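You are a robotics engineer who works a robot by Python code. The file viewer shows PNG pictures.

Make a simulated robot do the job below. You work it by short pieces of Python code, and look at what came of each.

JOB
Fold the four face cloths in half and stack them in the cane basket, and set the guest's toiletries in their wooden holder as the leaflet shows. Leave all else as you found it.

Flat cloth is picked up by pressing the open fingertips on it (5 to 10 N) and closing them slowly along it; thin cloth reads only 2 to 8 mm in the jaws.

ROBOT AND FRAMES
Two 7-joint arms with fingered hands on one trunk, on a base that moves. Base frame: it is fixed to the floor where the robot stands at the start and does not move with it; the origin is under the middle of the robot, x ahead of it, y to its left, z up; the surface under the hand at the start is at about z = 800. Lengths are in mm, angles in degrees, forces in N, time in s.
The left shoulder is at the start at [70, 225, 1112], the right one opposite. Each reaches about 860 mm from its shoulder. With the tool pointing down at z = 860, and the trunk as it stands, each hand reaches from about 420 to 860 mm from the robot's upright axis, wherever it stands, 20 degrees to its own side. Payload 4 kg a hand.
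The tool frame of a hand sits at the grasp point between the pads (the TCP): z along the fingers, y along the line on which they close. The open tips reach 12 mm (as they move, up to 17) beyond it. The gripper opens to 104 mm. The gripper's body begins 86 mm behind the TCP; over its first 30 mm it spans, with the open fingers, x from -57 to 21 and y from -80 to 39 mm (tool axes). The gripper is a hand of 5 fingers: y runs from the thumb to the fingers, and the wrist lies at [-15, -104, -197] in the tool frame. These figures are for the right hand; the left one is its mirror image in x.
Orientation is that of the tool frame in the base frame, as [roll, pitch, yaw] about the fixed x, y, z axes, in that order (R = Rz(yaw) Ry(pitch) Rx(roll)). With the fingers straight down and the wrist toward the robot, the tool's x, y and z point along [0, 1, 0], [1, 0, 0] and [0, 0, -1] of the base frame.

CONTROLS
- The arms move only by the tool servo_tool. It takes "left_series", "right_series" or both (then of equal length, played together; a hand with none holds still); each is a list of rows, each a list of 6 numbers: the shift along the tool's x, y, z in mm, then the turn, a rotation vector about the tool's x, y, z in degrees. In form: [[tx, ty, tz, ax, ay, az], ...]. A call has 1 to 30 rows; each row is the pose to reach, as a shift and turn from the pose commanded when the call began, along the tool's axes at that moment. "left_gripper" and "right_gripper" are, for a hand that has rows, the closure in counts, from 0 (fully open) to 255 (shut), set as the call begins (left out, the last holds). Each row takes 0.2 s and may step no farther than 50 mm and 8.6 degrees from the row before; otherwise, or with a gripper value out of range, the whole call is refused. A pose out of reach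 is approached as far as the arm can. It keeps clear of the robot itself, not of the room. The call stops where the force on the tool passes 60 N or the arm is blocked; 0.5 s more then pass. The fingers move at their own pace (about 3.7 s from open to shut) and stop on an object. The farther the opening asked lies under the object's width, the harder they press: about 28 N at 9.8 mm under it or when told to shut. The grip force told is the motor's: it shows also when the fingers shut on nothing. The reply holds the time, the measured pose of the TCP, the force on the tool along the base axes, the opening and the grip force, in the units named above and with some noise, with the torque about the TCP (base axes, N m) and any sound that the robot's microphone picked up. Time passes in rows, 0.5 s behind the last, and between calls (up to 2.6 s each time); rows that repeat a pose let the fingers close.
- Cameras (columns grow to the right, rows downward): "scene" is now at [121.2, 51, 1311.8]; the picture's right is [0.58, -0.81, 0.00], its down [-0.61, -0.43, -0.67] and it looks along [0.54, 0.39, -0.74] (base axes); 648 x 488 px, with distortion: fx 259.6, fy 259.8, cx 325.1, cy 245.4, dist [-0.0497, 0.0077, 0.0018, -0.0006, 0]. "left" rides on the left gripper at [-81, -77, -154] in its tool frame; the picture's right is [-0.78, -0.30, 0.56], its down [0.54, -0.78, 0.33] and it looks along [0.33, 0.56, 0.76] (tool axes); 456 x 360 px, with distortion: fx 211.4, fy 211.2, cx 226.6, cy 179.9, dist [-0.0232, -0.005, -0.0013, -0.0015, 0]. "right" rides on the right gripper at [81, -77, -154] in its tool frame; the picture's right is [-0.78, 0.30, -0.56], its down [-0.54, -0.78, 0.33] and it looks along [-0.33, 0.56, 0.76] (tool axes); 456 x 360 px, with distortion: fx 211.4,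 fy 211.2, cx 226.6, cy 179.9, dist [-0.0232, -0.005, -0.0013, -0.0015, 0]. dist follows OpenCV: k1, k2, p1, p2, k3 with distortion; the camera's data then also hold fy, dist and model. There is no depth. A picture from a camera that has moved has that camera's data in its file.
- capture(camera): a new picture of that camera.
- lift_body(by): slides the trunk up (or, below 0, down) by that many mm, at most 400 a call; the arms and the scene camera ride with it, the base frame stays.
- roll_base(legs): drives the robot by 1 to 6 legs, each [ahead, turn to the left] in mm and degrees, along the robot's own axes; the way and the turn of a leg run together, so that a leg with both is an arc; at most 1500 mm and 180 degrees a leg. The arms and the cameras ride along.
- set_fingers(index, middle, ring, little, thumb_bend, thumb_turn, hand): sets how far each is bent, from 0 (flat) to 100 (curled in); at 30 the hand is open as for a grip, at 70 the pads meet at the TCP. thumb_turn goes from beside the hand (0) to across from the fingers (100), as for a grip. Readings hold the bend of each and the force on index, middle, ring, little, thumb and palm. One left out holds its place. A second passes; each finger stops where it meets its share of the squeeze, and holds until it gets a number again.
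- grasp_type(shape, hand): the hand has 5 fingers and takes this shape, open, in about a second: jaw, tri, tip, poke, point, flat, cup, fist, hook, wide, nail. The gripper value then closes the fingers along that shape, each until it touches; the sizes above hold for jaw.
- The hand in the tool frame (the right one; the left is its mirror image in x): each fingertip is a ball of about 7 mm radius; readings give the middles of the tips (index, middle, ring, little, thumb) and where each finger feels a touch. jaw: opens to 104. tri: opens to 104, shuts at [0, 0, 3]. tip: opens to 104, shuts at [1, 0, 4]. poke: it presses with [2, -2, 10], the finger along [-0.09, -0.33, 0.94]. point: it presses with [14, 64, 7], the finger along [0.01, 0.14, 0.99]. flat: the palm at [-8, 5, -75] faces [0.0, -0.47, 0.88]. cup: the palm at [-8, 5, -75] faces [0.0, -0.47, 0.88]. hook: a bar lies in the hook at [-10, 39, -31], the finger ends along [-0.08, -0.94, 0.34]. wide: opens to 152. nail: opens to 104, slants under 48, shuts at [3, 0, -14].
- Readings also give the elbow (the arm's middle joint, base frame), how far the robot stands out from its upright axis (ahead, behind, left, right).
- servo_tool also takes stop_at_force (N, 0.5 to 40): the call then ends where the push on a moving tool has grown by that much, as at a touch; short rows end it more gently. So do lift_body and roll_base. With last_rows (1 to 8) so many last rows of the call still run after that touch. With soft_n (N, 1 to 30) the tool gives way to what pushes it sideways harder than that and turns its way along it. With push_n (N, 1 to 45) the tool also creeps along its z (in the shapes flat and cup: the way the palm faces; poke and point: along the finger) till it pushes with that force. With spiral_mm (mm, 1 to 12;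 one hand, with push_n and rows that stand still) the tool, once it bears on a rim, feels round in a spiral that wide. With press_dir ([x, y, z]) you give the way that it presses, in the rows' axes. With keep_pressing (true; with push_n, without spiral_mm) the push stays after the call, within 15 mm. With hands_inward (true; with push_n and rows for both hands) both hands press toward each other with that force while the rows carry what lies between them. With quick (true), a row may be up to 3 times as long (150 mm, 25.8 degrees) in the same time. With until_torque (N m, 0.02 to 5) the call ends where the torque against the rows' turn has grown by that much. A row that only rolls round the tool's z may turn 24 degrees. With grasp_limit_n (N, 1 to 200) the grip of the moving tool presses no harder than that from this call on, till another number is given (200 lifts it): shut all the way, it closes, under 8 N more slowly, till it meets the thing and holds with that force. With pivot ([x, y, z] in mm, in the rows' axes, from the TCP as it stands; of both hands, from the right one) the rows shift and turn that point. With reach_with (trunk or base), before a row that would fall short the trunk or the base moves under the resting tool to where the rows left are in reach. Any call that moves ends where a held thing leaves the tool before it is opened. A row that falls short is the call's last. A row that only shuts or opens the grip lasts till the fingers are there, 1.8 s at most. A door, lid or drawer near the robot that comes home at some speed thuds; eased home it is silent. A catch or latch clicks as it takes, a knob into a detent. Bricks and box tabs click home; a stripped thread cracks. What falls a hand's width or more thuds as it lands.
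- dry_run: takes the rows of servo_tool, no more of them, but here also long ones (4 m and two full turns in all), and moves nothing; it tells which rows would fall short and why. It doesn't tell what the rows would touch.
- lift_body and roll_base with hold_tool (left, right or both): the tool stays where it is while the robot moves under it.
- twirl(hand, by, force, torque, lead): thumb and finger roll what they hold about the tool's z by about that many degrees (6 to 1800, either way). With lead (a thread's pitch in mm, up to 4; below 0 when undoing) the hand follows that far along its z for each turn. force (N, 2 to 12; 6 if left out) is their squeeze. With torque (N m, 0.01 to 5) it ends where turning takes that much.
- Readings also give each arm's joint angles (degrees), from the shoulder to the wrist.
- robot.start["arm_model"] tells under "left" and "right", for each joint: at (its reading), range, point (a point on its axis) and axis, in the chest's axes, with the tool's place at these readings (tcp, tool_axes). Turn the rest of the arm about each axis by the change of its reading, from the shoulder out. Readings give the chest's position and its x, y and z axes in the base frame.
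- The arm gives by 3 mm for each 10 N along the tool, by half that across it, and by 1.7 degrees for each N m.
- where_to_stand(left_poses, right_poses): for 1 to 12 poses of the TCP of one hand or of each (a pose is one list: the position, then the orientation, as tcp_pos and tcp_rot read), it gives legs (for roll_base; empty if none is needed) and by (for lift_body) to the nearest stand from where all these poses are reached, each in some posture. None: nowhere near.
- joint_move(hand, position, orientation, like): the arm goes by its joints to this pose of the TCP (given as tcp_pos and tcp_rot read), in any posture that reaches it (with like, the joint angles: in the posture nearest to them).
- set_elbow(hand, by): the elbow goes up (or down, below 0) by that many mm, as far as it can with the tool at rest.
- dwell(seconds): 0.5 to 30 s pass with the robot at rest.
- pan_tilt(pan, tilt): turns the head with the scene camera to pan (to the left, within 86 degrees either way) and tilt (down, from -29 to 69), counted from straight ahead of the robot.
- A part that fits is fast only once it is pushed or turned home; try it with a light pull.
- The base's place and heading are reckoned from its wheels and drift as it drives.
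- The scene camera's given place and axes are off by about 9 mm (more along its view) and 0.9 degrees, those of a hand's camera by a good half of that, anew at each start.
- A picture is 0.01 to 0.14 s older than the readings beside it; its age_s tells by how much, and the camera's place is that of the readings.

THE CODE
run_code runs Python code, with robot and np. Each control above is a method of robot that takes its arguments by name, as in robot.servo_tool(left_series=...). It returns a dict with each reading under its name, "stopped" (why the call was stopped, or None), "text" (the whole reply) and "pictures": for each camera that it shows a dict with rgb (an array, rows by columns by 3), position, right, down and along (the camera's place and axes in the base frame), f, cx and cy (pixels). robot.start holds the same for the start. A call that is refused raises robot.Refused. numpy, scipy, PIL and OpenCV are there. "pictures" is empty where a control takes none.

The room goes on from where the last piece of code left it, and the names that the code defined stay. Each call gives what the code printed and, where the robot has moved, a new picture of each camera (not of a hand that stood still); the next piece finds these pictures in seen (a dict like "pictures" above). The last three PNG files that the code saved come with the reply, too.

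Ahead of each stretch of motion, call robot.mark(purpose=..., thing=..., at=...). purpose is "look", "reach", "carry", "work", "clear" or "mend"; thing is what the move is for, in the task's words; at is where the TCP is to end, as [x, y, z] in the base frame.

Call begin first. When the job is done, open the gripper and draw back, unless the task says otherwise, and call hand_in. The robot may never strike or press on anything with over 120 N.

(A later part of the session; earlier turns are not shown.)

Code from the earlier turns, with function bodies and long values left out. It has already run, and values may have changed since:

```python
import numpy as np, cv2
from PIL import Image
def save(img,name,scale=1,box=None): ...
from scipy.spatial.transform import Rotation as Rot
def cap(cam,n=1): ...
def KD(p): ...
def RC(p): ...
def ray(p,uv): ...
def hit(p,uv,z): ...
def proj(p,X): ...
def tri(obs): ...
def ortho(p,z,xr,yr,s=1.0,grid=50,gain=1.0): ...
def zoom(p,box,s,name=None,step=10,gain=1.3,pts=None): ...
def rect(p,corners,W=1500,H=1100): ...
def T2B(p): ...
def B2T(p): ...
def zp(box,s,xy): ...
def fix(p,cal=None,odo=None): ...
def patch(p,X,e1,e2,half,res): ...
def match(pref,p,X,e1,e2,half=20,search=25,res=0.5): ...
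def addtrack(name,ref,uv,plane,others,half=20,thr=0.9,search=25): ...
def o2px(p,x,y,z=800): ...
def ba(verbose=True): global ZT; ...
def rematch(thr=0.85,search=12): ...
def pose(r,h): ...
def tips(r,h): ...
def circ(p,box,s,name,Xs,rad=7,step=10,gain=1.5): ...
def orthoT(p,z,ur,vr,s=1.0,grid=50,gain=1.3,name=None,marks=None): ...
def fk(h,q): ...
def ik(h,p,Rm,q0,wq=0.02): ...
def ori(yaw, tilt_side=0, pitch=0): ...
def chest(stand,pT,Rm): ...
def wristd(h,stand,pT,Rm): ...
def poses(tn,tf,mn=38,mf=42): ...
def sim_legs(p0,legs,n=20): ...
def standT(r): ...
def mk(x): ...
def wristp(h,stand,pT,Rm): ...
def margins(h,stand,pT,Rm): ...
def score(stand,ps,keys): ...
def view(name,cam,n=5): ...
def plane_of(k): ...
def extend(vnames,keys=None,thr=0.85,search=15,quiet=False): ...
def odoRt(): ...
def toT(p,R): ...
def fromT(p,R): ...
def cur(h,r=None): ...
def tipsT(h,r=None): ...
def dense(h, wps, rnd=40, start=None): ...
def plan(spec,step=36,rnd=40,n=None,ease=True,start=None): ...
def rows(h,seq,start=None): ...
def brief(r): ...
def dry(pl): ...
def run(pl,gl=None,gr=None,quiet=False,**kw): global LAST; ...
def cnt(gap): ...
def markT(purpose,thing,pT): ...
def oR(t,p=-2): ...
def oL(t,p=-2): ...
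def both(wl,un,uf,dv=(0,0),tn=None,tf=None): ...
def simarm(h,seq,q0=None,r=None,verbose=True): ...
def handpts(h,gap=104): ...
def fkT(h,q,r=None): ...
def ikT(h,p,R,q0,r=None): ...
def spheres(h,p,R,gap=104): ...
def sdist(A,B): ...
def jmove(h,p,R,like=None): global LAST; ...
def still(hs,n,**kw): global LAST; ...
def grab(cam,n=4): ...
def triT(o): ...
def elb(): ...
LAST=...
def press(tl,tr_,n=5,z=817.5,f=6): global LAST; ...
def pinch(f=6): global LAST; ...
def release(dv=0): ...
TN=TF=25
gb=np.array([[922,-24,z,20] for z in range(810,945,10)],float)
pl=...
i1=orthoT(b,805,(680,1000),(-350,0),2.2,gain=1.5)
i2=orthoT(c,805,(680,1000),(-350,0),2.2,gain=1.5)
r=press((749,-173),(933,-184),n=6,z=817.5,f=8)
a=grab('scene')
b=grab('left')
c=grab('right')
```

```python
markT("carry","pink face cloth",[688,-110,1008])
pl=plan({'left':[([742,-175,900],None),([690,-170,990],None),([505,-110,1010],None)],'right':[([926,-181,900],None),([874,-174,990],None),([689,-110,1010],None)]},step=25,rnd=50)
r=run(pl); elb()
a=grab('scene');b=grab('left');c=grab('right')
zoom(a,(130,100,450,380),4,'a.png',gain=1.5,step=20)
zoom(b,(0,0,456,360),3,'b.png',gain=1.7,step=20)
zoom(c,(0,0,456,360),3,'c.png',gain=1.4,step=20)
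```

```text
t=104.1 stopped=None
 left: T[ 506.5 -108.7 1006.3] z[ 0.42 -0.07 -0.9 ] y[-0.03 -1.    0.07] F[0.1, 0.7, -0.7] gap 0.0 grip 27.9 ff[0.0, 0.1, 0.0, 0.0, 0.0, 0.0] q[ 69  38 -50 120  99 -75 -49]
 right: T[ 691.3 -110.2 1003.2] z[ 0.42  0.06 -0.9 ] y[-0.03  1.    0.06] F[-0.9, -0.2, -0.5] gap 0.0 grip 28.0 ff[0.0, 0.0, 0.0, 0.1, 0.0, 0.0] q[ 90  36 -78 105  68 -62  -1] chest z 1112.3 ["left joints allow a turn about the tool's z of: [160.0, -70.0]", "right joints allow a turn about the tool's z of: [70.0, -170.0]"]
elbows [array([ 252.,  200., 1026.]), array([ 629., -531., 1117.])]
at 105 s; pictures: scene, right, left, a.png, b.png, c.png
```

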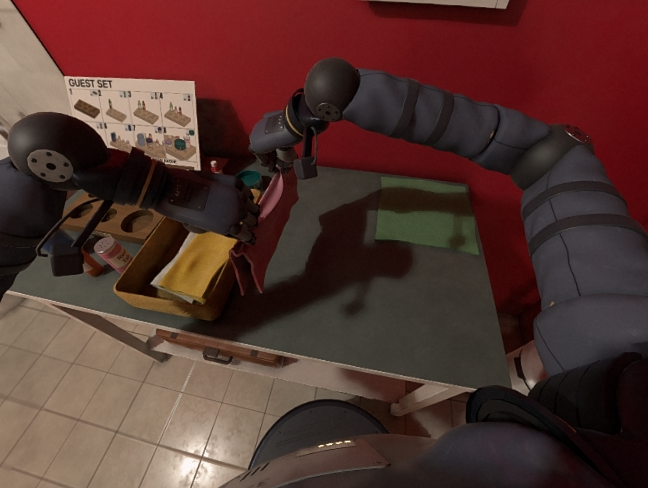

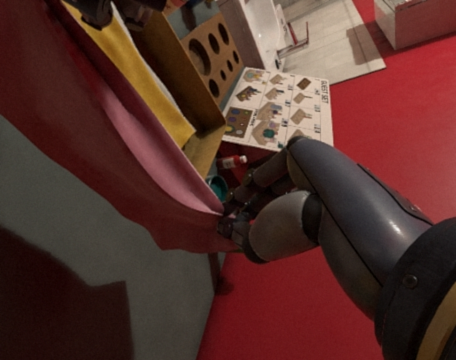

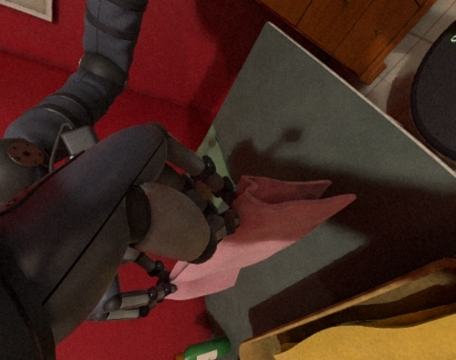

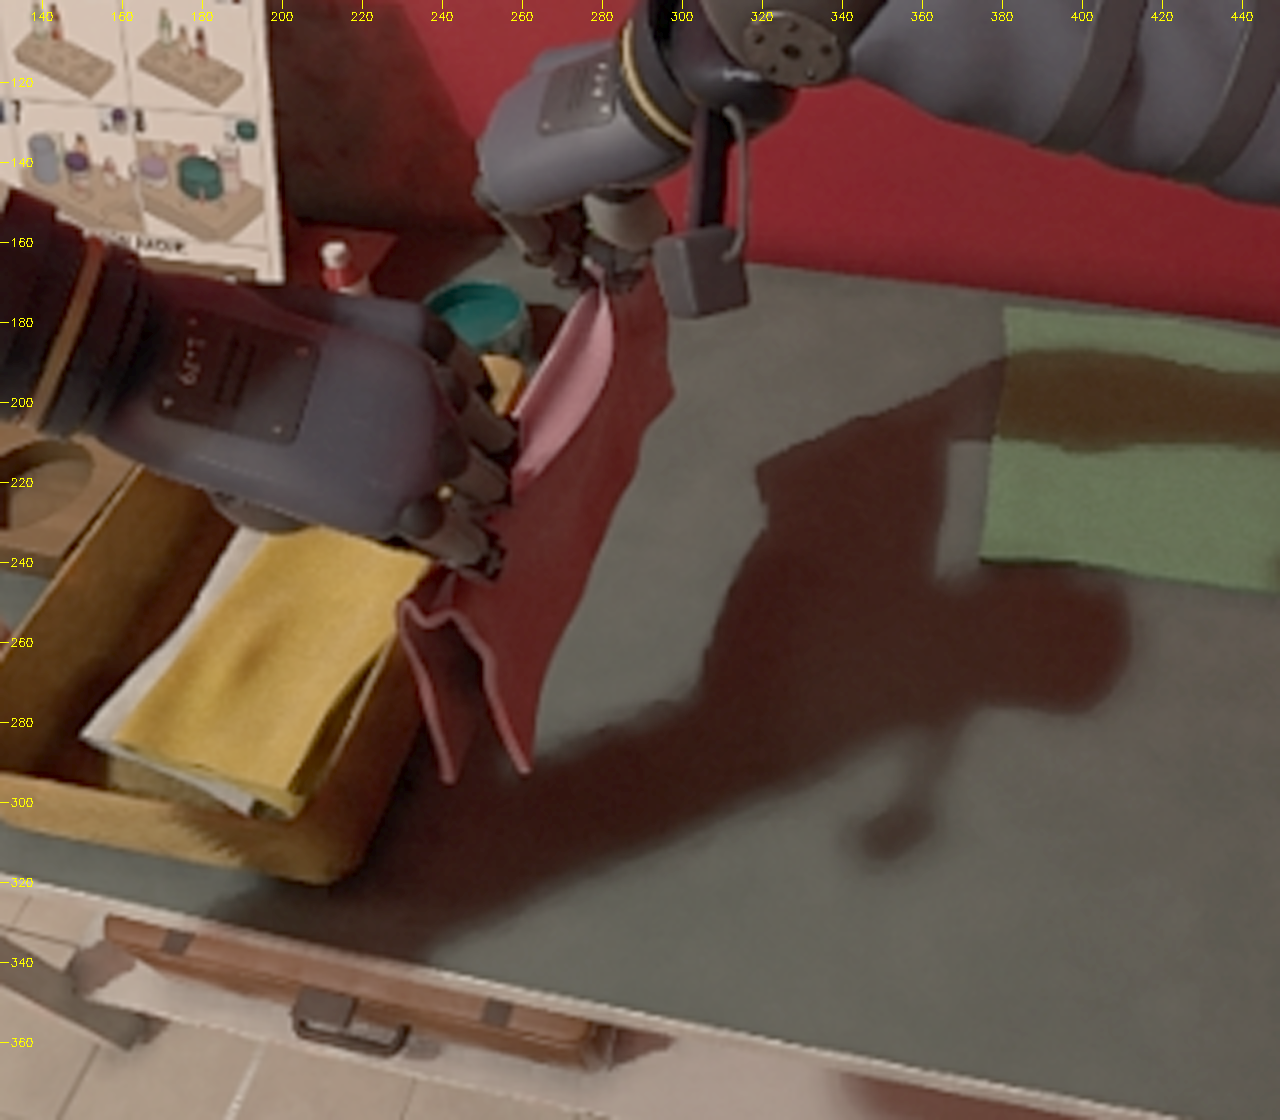

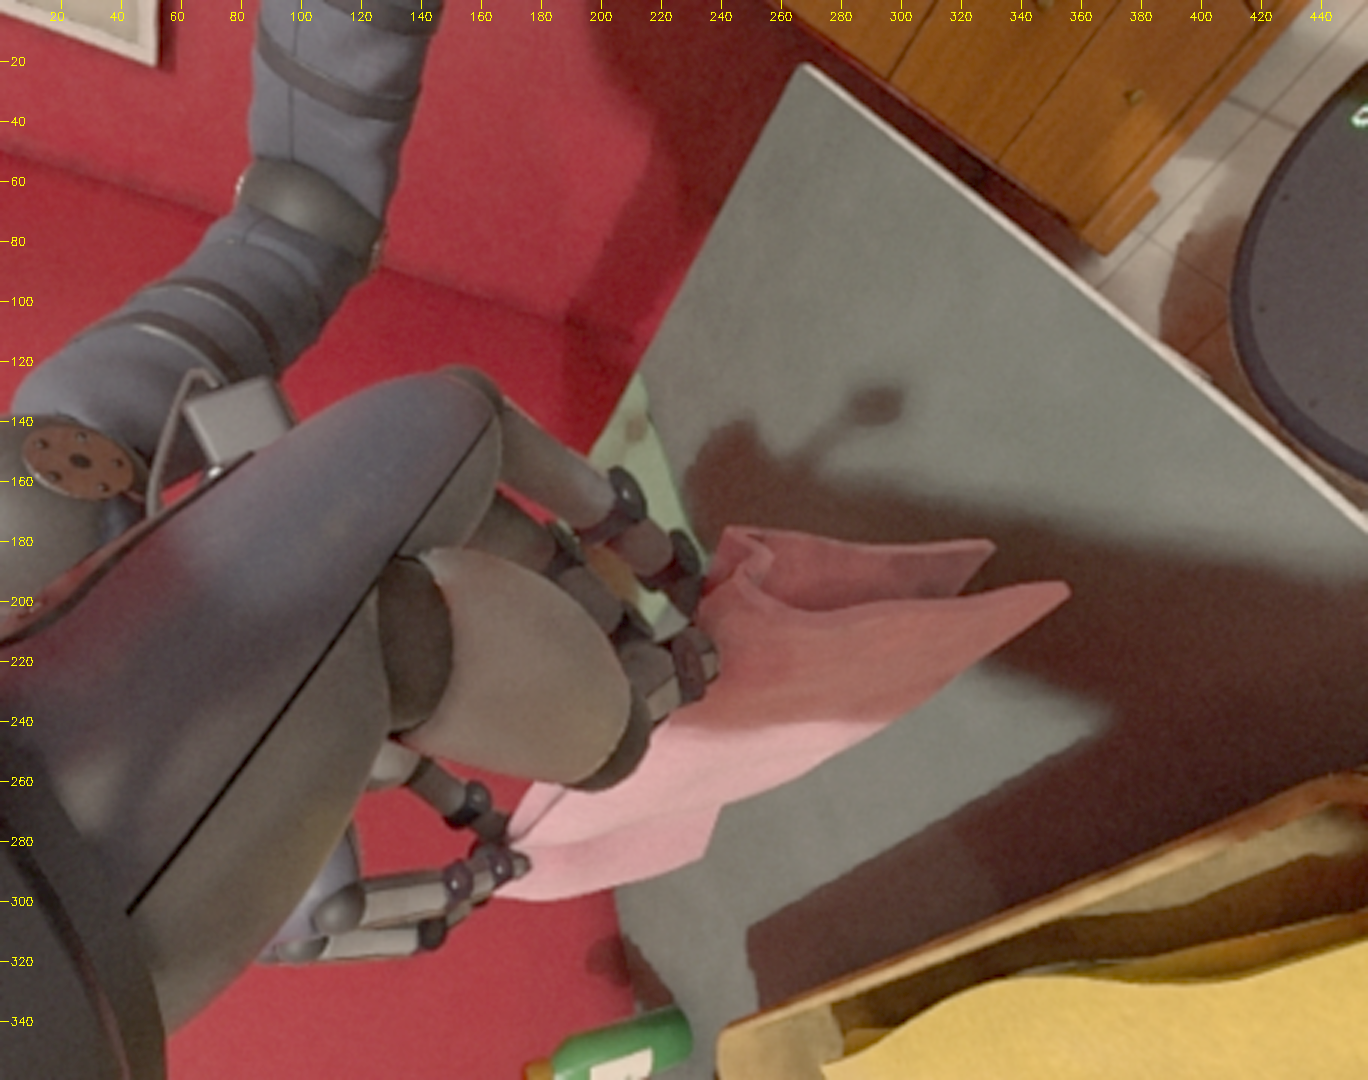

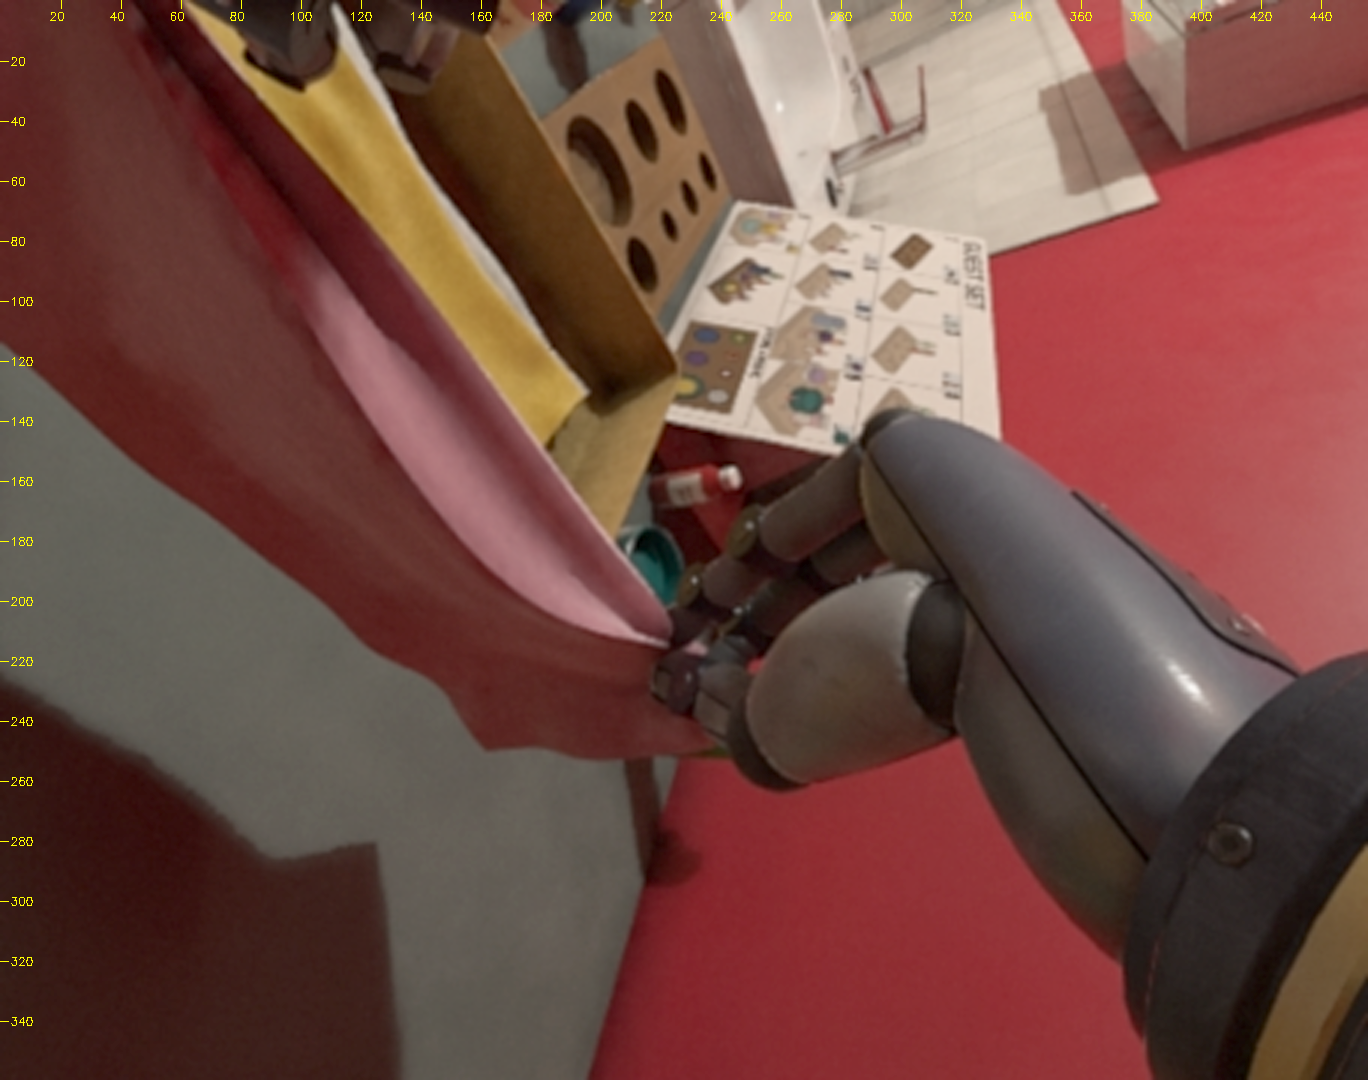

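```python
print(triT([(a,(241.5,295)),(b,(356,196))]),triT([(a,(261,292.3)),(b,(331,181))]),triT([(a,(298,197.5))  ,(c,(161.5,249))]),sep='\n')
print(tipsT('left')[[0,4]].round(),tipsT('right')[[0,4]].round())
i1=orthoT(a,820,(430,780),(-40,200),3,gain=1.5);i2=orthoT(b,818,(430,780),(-40,200),3,gain=1.5)
Image.fromarray(np.hstack([i1,i2])).save('a.png')
```

```text
(array([453.7, -98.2, 899. ]), [array([-0.1,  0.3]), array([-0.7,  0.3])])
(array([ 467.7, -128.7,  892.6]), [array([-0.2,  0.7]), array([-1.1,  0.6])])
(array([ 713.7, -136.4,  907.7]), [array([-0.3, -0.1]), array([-0.3,  0.6])])
[[ 501. -119.  999.]
 [ 506. -102. 1005.]] [[ 688. -105.  997.]
 [ 690. -120. 1001.]]
at 105 s; pictures: a.png
```

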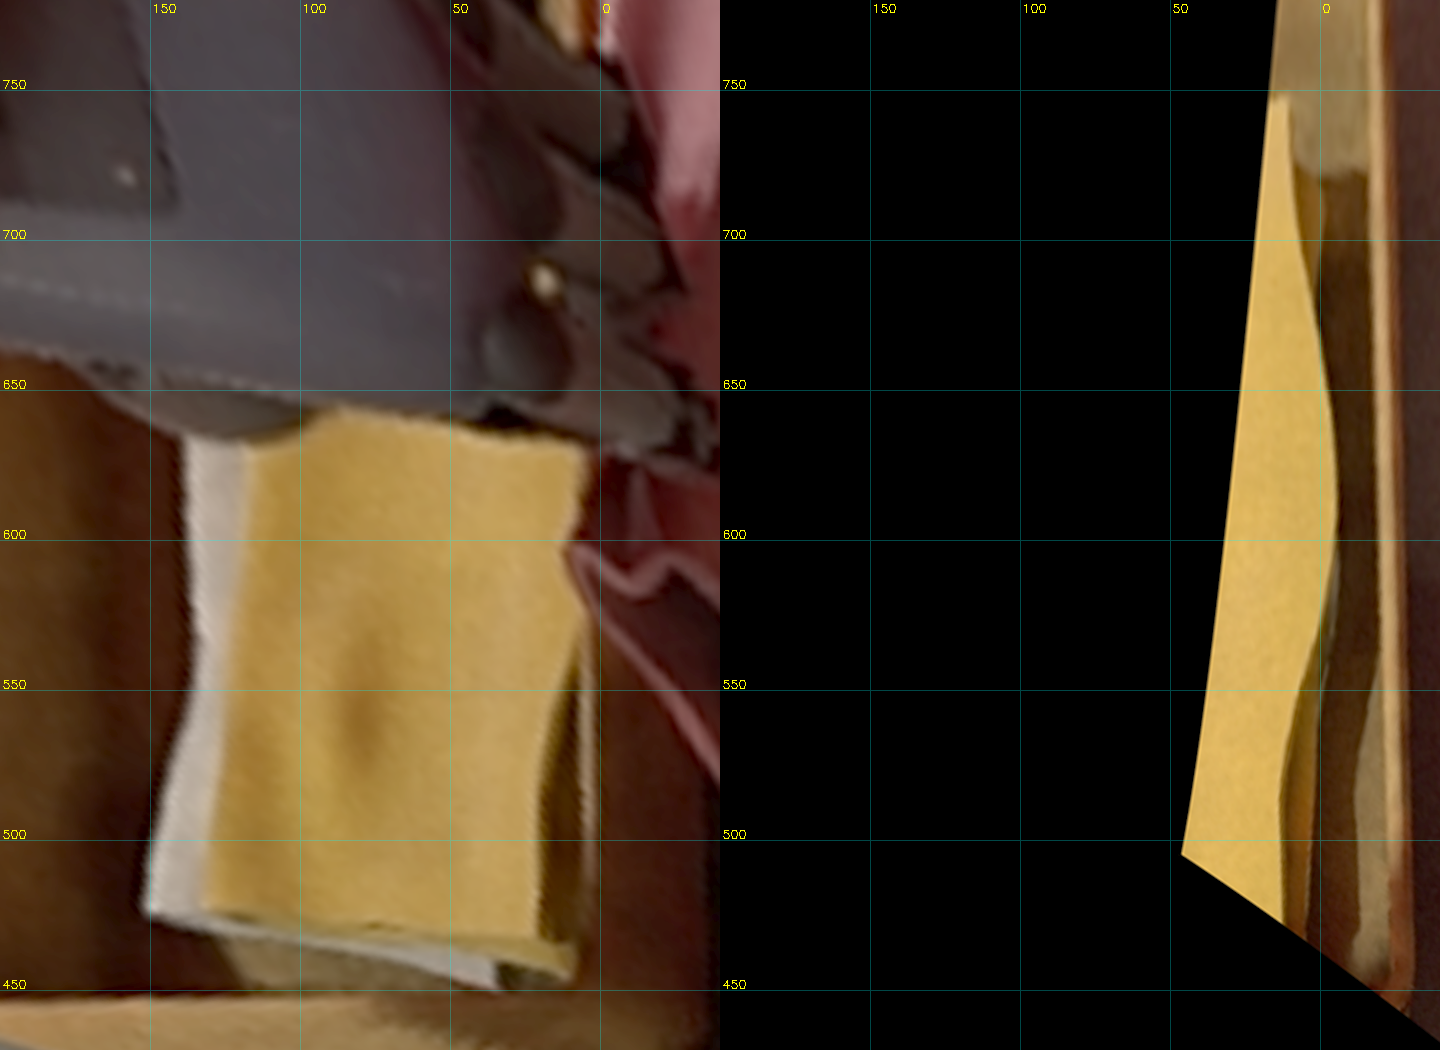

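```python
markT("carry","pink face cloth",[688,113,848])
WL=[(-60,1012),(14,1012),(12,972),(1,945),(2,928),(34,915),(72,888),(100,865),(117,849)]
WR=[(-60,1010),(18,1010),(16,968),(5,941),(6,924),(36,912),(72,886),(98,864),(114,849)]
pl=plan({'left':[([504,v,z],None) for v,z in WL],'right':[([688,v,z],None) for v,z in WR]},step=15,rnd=20)
print(len(pl['left']))
r=run(pl)
a=grab('scene');b=grab('left');c=grab('right')
zoom(a,(60,140,320,340),5,'a.png',gain=1.5,step=20)
zoom(b,(100,20,400,360),3.5,'b.png',gain=1.9,step=20)
zoom(c,(0,0,356,360),3,'c.png',gain=1.6,step=20)
```

```text
26
t=110.9 stopped=None
 left: T[504.6 116.7 849.1] z[ 0.42 -0.08 -0.9 ] y[-0.03 -1.    0.07] F[0.6, 0.1, 0.4] gap 0.0 grip 28.2 ff[0.0, 0.1, 0.0, 0.0, 0.0, 0.0] q[  46   55  -43   93  109  -78 -100]
 right: T[687.1 114.5 849.5] z[ 0.42  0.06 -0.91] y[-0.03  1.    0.06] F[-0.4, -0.5, 0.5] gap 0.0 grip 27.6 ff[0.1, 0.0, 0.1, 0.0, 0.0, 0.1] q[ 79  -5 -87  54  58 -44  -6] chest z 1111.3 ["left joints allow a turn about the tool's z of: [110.0, -60.0]", "right joints allow a turn about the tool's z of: [70.0, -30.0]"]
at 111 s; pictures: scene, right, left, a.png, b.png, c.png
```

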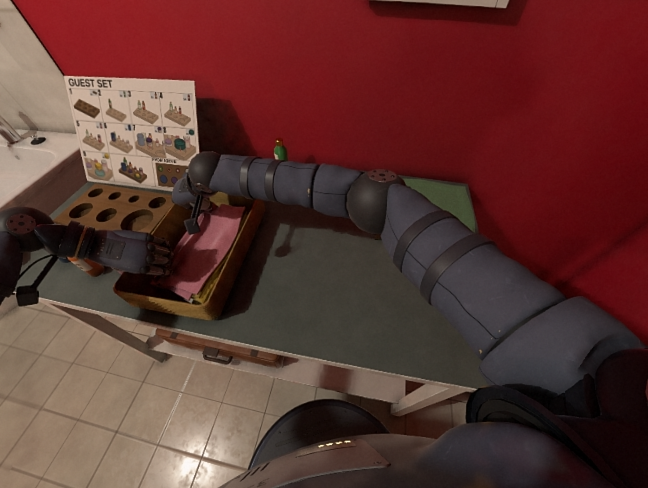

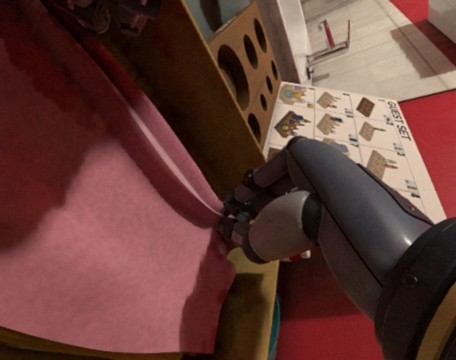

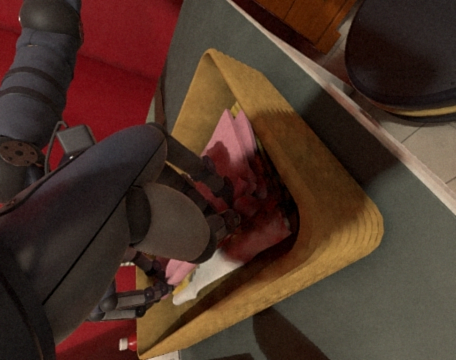

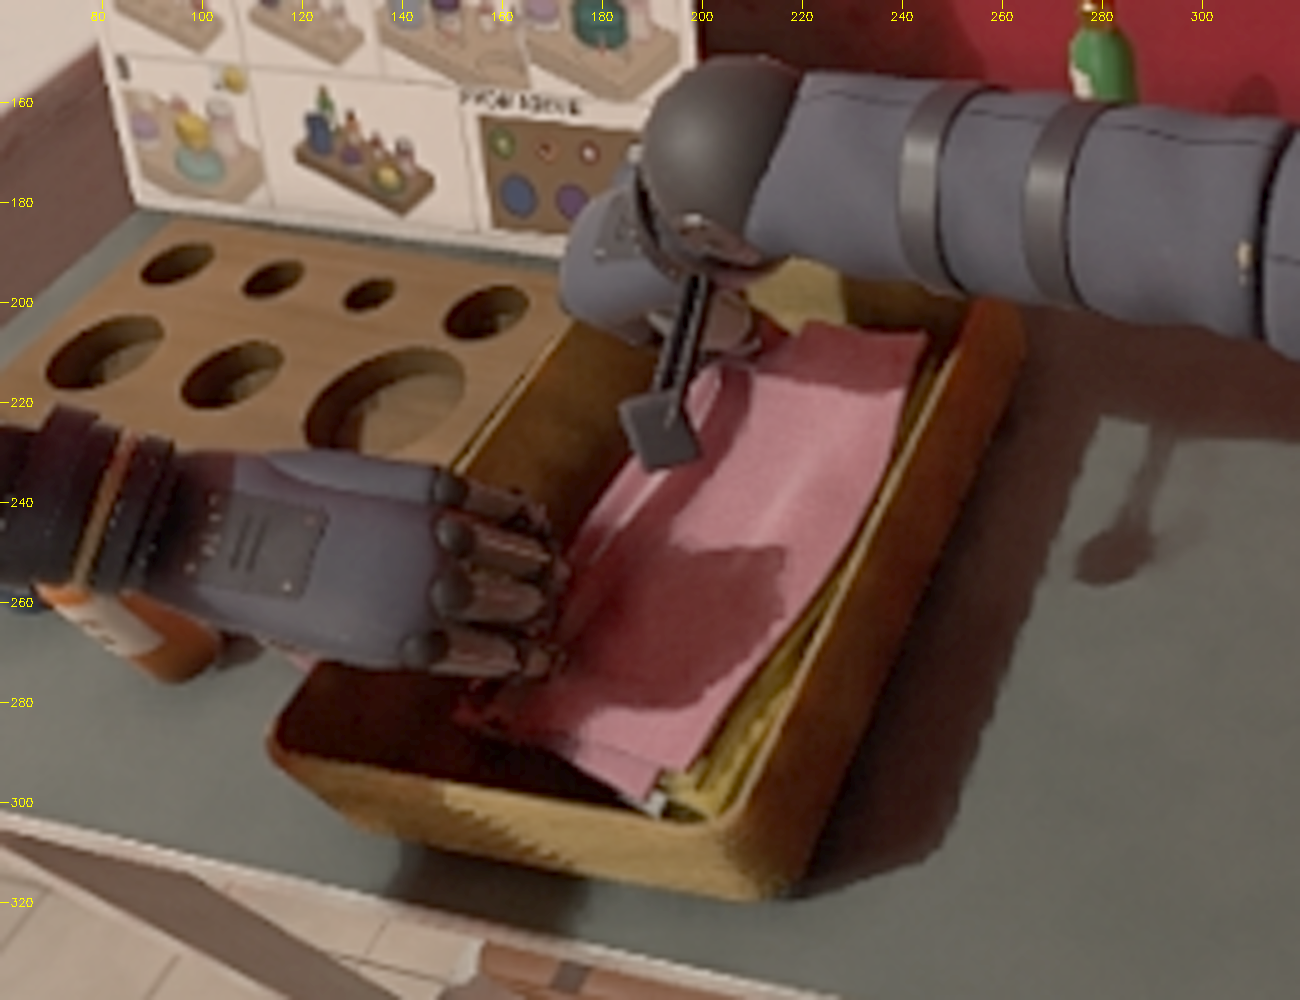

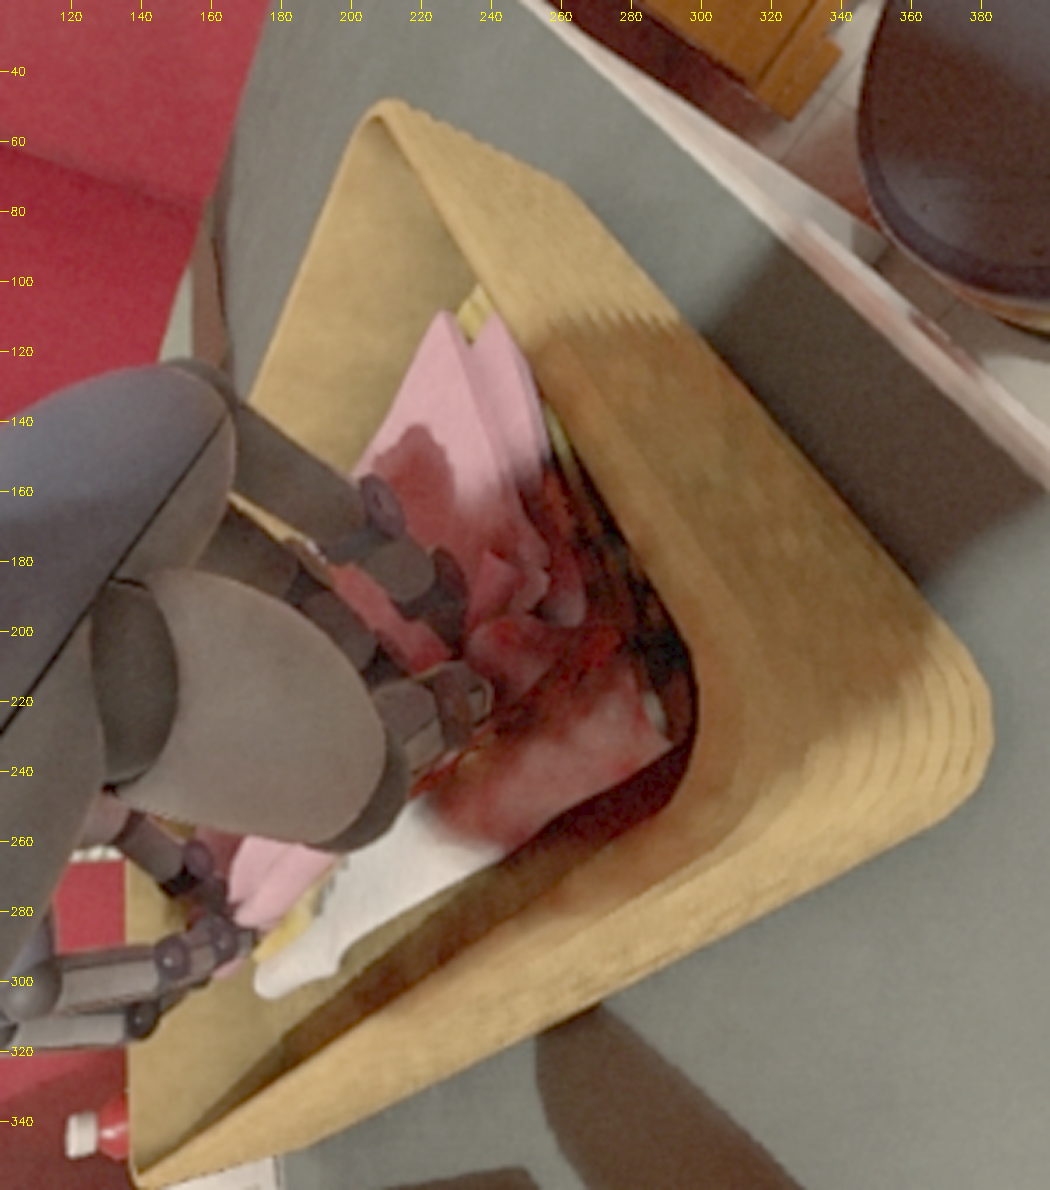

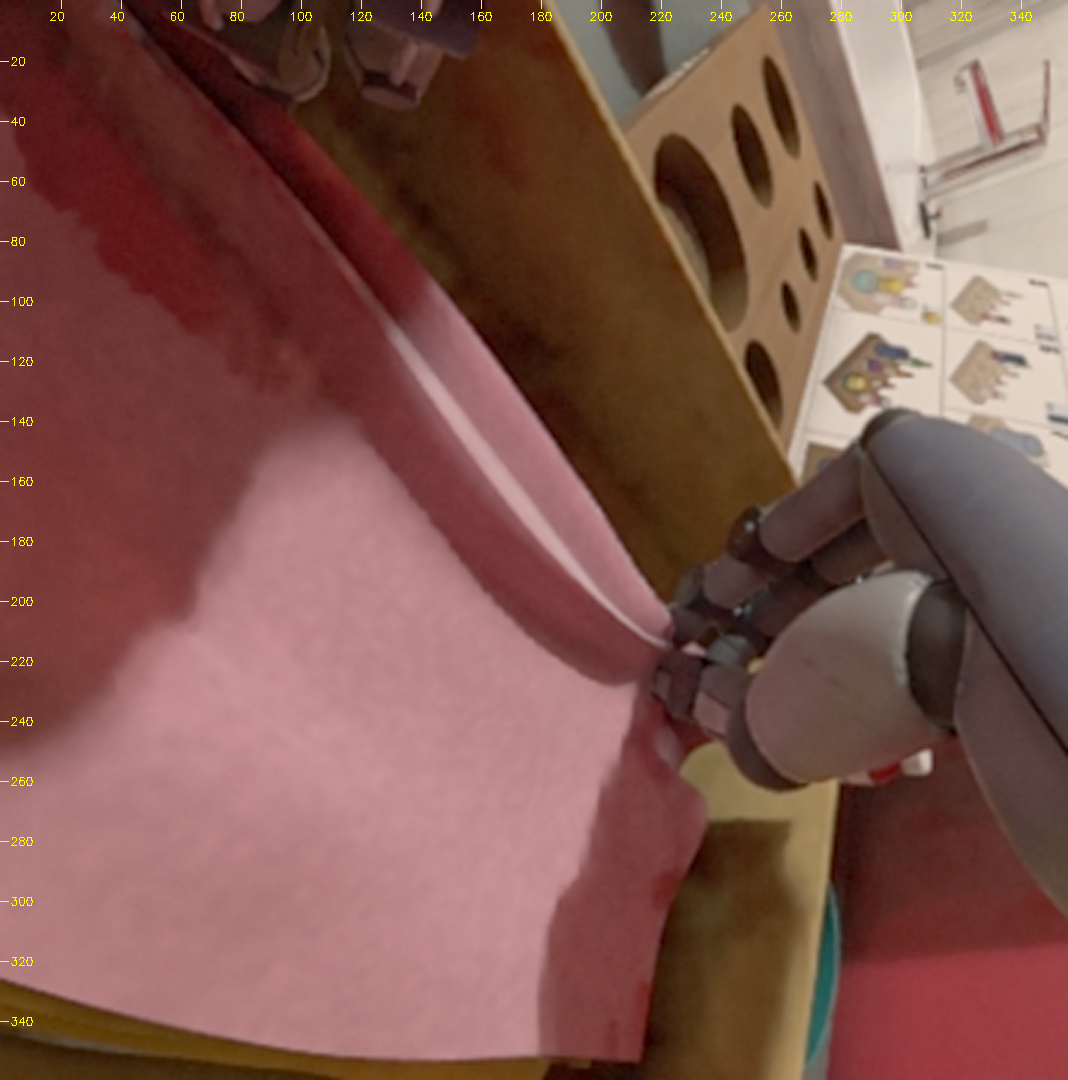

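```python
markT("clear","pink face cloth",[688,117,875])
r=release(4)
base=standT(LAST); print(base)
def rotabout(p,R,c,deg):
    Rz=Rot.from_euler('z',deg,degrees=True).as_matrix(); c3=np.array([c[0],c[1],0])
    return Rz@(np.array(p,float)-c3)+c3,Rz@R
markT("reach","green face cloth",[870,-440,910])
gl_=rotabout([686,-438,910],oL(TN,-4.3),base,14); gr_=rotabout([870,-442,910],oR(TF,-3.8),base,14)
pl=plan({'left':[([508,105,940],None),([580,-120,940],None),gl_],'right':[([692,100,940],None),([762,-105,940],None),gr_]},step=42,rnd=50)
dry(pl)
r=run(pl,gl=cnt(50),gr=cnt(50)); elb()
a=grab('scene')
orthoT(a,826,(400,800),(-60,240),3,name='a.png',gain=1.5)
if not r['stopped']:
    LAST=robot.roll_base(legs=[[0,-14]]); brief(LAST); print(standT(LAST))
```

```text
t=114.4 stopped=None
 left: T[504.1 120.8 874.5] z[ 0.42 -0.07 -0.9 ] y[-0.03 -1.    0.06] F[0.3, 0.8, -0.3] gap 38.6 grip 0.0 ff[0.0, 0.1, 0.0, 0.1, 0.0, 0.0] q[ 49  56 -43  94 110 -80 -98]
 right: T[687.9 118.4 874.9] z[ 0.42  0.06 -0.9 ] y[-0.03  1.    0.06] F[-0.4, 0.3, -1.5] gap 38.6 grip 0.1 ff[0.0, 0.0, 0.0, 0.0, 0.0, 0.0] q[ 81  -5 -86  54  59 -46  -7] chest z 1112.9 ["left joints allow a turn about the tool's z of: [110.0, -70.0]", "right joints allow a turn about the tool's z of: [70.0, -30.0]"]
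[ 138.82768027 -317.90403456   26.        ]
dry 14 every row is in reach
left fingertips at the last pose, as now bent (base frame): [[745.0, -206.0, 907.0], [760.0, -200.0, 914.0], [772.0, -195.0, 925.0], [781.0, -192.0, 942.0], [730.0, -155.0, 907.0]]
right fingertips at the last pose, as now bent (base frame): [[894.0, -88.0, 905.0], [908.0, -81.0, 912.0], [920.0, -75.0, 923.0], [927.0, -71.0, 940.0], [921.0, -134.0, 905.0]]
t=117.9 stopped=None
 left: T[ 698.8 -302.5  911.1] z[ 0.42  0.02 -0.91] y[ 0.21 -0.98  0.07] F[-0.1, 0.4, 0.1] gap 48.1 grip 0.1 ff[0.0, 0.0, 0.0, 0.0, 0.0, 0.0] q[ 72  -3 -72  80  68 -58 -34]
 right: T[ 878.1 -262.6  909.4] z[ 0.39  0.17 -0.91] y[-0.27  0.96  0.06] F[-0.4, -1.3, 0.0] gap 48.4 grip 0.2 ff[0.0, 0.0, 0.0, 0.0, 0.0, 0.0] q[ 76  48 -71  69 106 -57 -75] chest z 1111.4 ["left joints allow a turn about the tool's z of: [60.0, -80.0]", "right joints allow a turn about the tool's z of: [40.0, -110.0]"]
elbows [array([ 404.,   21., 1017.]), array([ 610., -597., 1063.])]
t=119.5 stopped=None
 left: T[ 685.9 -438.7  911.2] z[ 0.42 -0.08 -0.91] y[-0.03 -1.    0.07] F[-0.1, -0.8, 0.8] gap 48.1 grip 0.1 ff[0.0, 0.1, 0.0, 0.0, 0.0, 0.1] q[ 72  -3 -72  80  68 -58 -34]
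 right: T[ 868.6 -442.9  909.1] z[ 0.42  0.07 -0.91] y[-0.03  1.    0.06] F[-1.2, -0.7, -1.2] gap 48.4 grip 0.1 ff[0.0, 0.0, 0.0, 0.0, 0.1, 0.0] q[ 76  48 -71  69 106 -57 -75] chest z 1111.4 []
[ 139.1068022  -318.05266479   11.8       ]
at 120 s; pictures: scene, right, left, a.png
```

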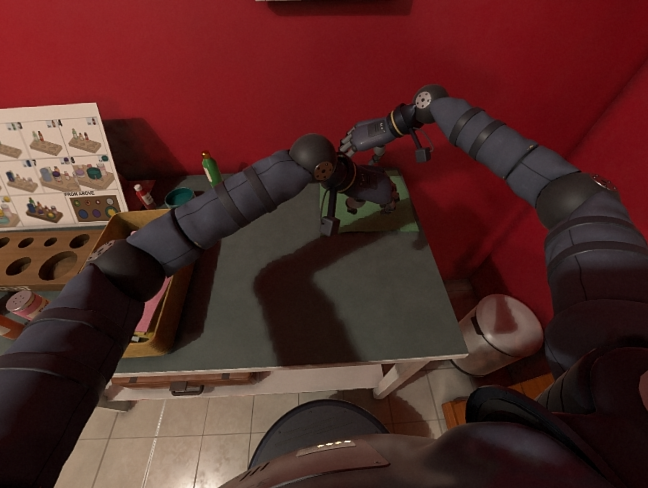

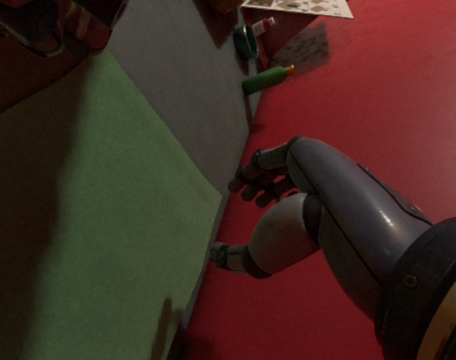

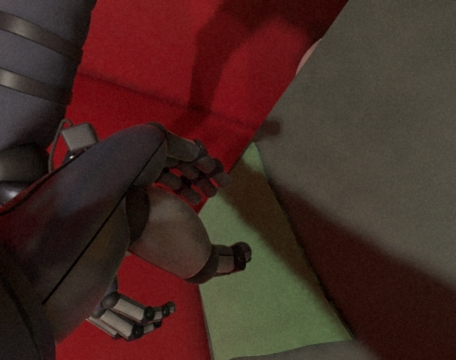

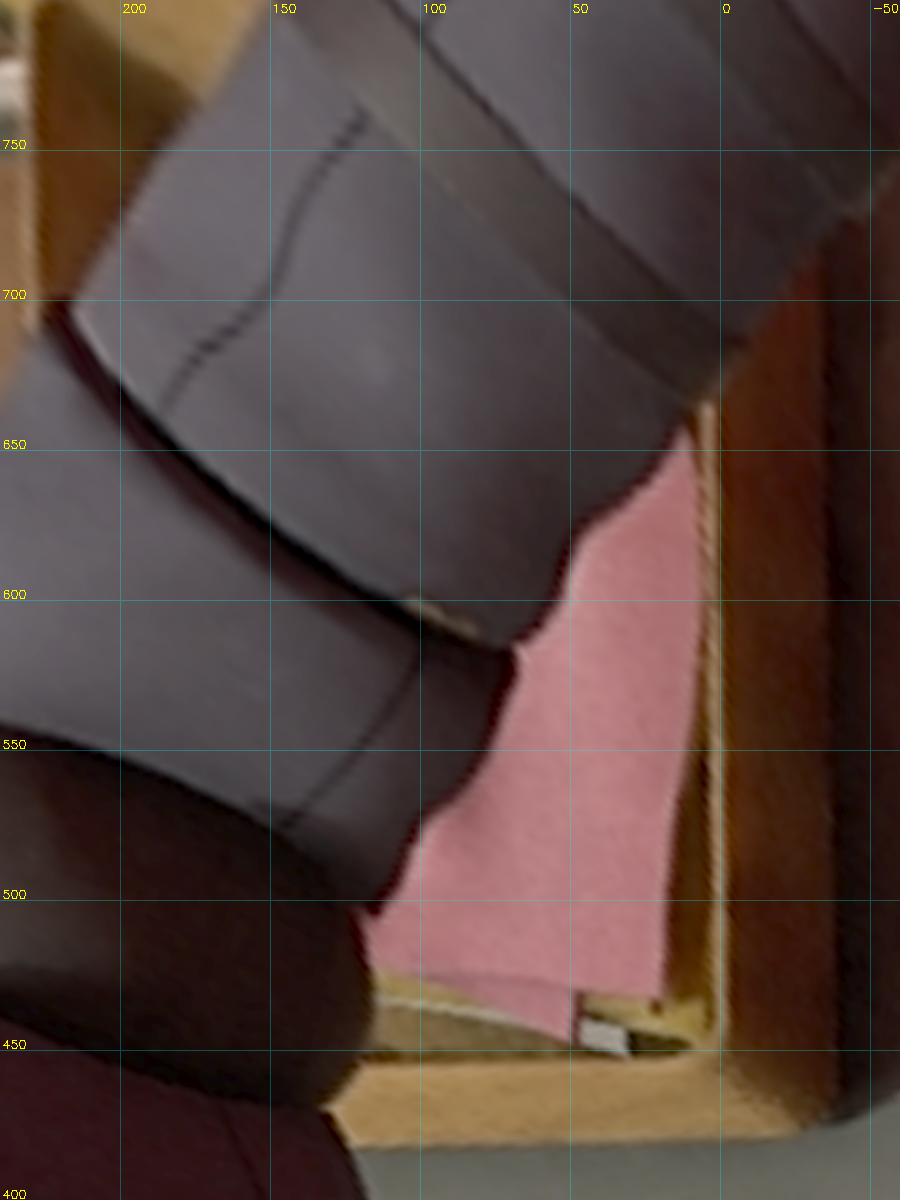

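```python
a=grab('scene');b=grab('left');c=grab('right')
ims=[orthoT(p,805,(680,1000),(-620,-300),1.7,gain=1.6) for p in (a,b,c)]
Image.fromarray(np.hstack(ims)).save('b.png')
pl=plan({'left':[([748,-469,860],oL(TN,-4.3)),([748,-469,824],None)],'right':[([932,-473,860],oR(TF,-3.8)),([932,-473,824],None)]},step=30,rnd=20)
dry(pl)
```

```text
dry 6 every row is in reach
left fingertips at the last pose, as now bent (base frame): [[816.0, -368.0, 820.0], [831.0, -365.0, 828.0], [845.0, -364.0, 838.0], [853.0, -362.0, 856.0], [812.0, -303.0, 819.0]]
right fingertips at the last pose, as now bent (base frame): [[988.0, -277.0, 820.0], [1003.0, -274.0, 827.0], [1016.0, -271.0, 838.0], [1024.0, -270.0, 855.0], [1005.0, -340.0, 820.0]]
at 120 s; pictures: scene, b.png
```

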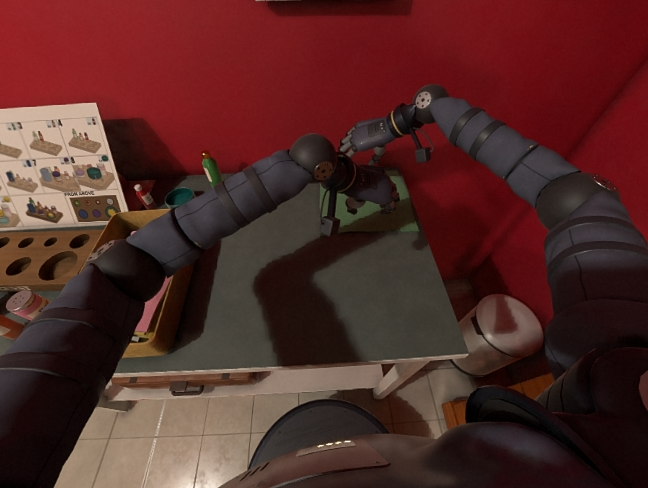

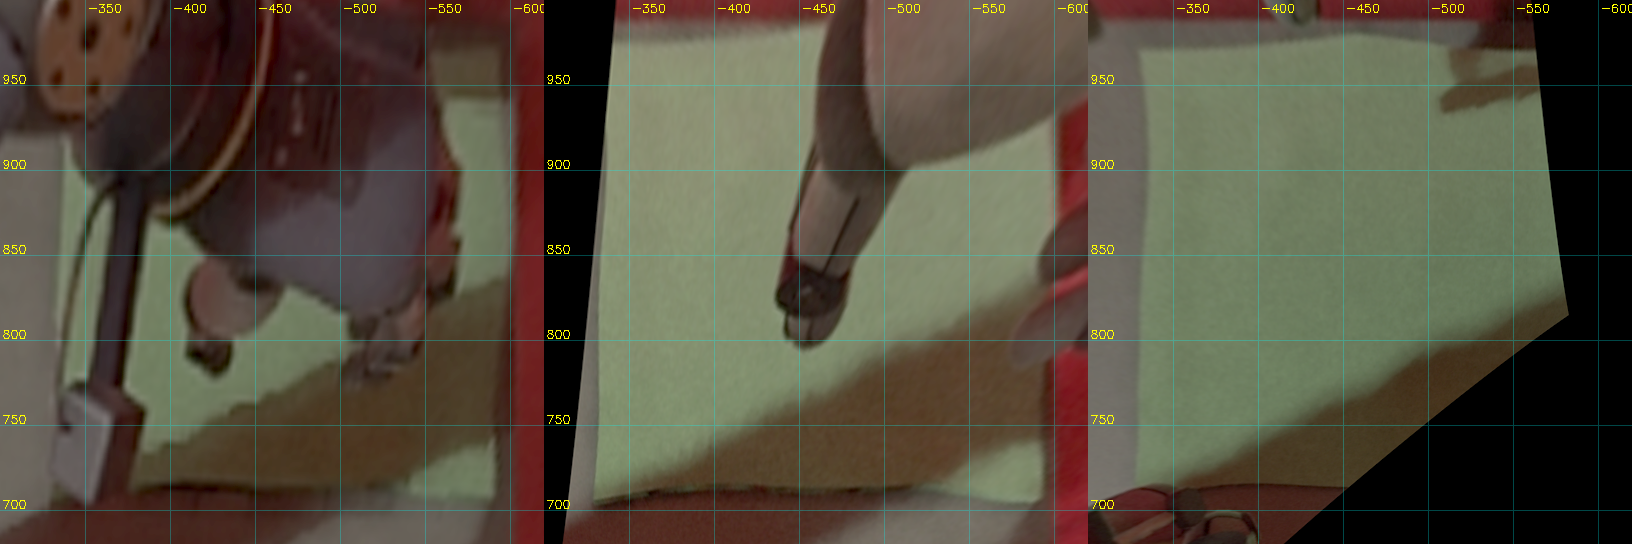

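```python
markT("reach","green face cloth",[932,-473,822])
r=run(pl); elb()
for h in ('left','right'): print(tipsT(h)[[0,4]].round(1).tolist())
if not r['stopped']:
    markT("work","green face cloth",[933,-473,815])
    r=press((748,-469.5),(932,-473.5),n=6,z=817.5,f=8)
    if not r['stopped'] and min(LAST['left_force'][2],LAST['right_force'][2])>4.5: pinch(8)
a=grab('scene');b=grab('left');c=grab('right')
orthoT(a,805,(680,1000),(-640,-280),3,name='a.png',gain=1.6)
zoom(b,(130,50,370,360),4,'b.png',gain=1.8,step=20)
zoom(c,(0,0,320,350),4,'c.png',gain=1.7,step=20)
```

```text
t=121.1 stopped=None
 left: T[ 748.  -469.1  823.7] z[ 0.42 -0.08 -0.9 ] y[-0.04 -1.    0.07] F[0.3, 0.9, 0.6] gap 48.1 grip 0.1 ff[0.0, 0.0, 0.1, 0.0, 0.0, 0.0] q[ 73 -13 -84  52  85 -41 -53]
 right: T[ 932.3 -473.1  824.3] z[ 0.43  0.06 -0.9 ] y[-0.03  1.    0.06] F[-1.5, -1.3, 0.0] gap 48.4 grip 0.1 ff[0.0, 0.1, 0.0, 0.1, 0.0, 0.0] q[  72   33  -66   34  112  -61 -102] chest z 1112.0 ["left joints allow a turn about the tool's z of: [10.0, -10.0]", "right joints allow a turn about the tool's z of: [40.0, -10.0]"]
elbows [array([ 480., -114., 1023.]), array([ 558., -628., 1033.])]
[[743.9, -500.8, 820.2], [751.8, -435.3, 818.4]]
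[[927.8, -440.8, 820.8], [934.5, -506.5, 818.8]]
t=123.0 stopped=None
 left: T[ 749.2 -469.9  816.3] z[ 0.42 -0.07 -0.9 ] y[-0.03 -1.    0.06] F[-1.6, 0.3, 7.0] gap 50.8 grip 0.1 ff[0.0, 0.0, 0.0, 0.1, 0.0, 0.1] q[ 72 -14 -84  49  85 -41 -55]
 right: T[ 933.  -472.8  815.5] z[ 0.43  0.06 -0.9 ] y[-0.02  1.    0.05] F[-5.1, -1.7, 7.1] gap 50.2 grip 0.1 ff[0.0, 0.0, 0.0, 0.0, 0.1, 0.0] q[  72   31  -65   31  112  -61 -104] chest z 1112.0 ["left joints allow a turn about the tool's z of: [10.0, -10.0]", "right joints allow a turn about the tool's z of: [40.0, 0.0]"]
[[746.3, -503.4, 812.7], [759.9, -502.2, 819.6], [752.9, -436.0, 811.1]] [0.35, 0.14, 0.07]
[[928.6, -440.5, 811.8], [943.7, -440.4, 818.7], [935.4, -505.3, 810.1]] [-0.54, -0.14, -0.26]
t=126.1 stopped=stopped in row 1 (right hand): the held thing left the tool; the commanded pose is now the measured one
 left: T[ 751.8 -471.4  815.7] z[ 0.43 -0.09 -0.9 ] y[-0.04 -1.    0.08] F[0.8, 0.5, 1.3] gap 0.6 grip 27.9 ff[0.0, 0.0, 0.0, 0.1, 0.0, 0.1] q[ 72 -14 -84  49  85 -40 -56]
 right: T[ 934.4 -471.5  814.2] z[ 0.42  0.07 -0.9 ] y[-0.03  1.    0.07] F[-1.9, -1.8, 4.6] gap 0.0 grip 0.1 ff[0.0, 0.0, 0.0, 0.0, 0.0, 0.1] q[  72   31  -65   30  112  -61 -105] chest z 1111.8 ["left joints allow a turn about the tool's z of: [10.0, -10.0]", "right joints allow a turn about the tool's z of: [40.0, 0.0]", 'stopped in row 1 (right hand): the held thing left the tool; the commanded pose is now the measured one']
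[[747.1, -472.8, 812.2], [761.8, -462.2, 820.7], [749.8, -481.2, 823.6]]
[[930.6, -456.4, 809.8], [945.1, -474.5, 816.2], [933.8, -473.5, 812.3]]
at 127 s; pictures: scene, right, left, a.png, b.png, c.png
```

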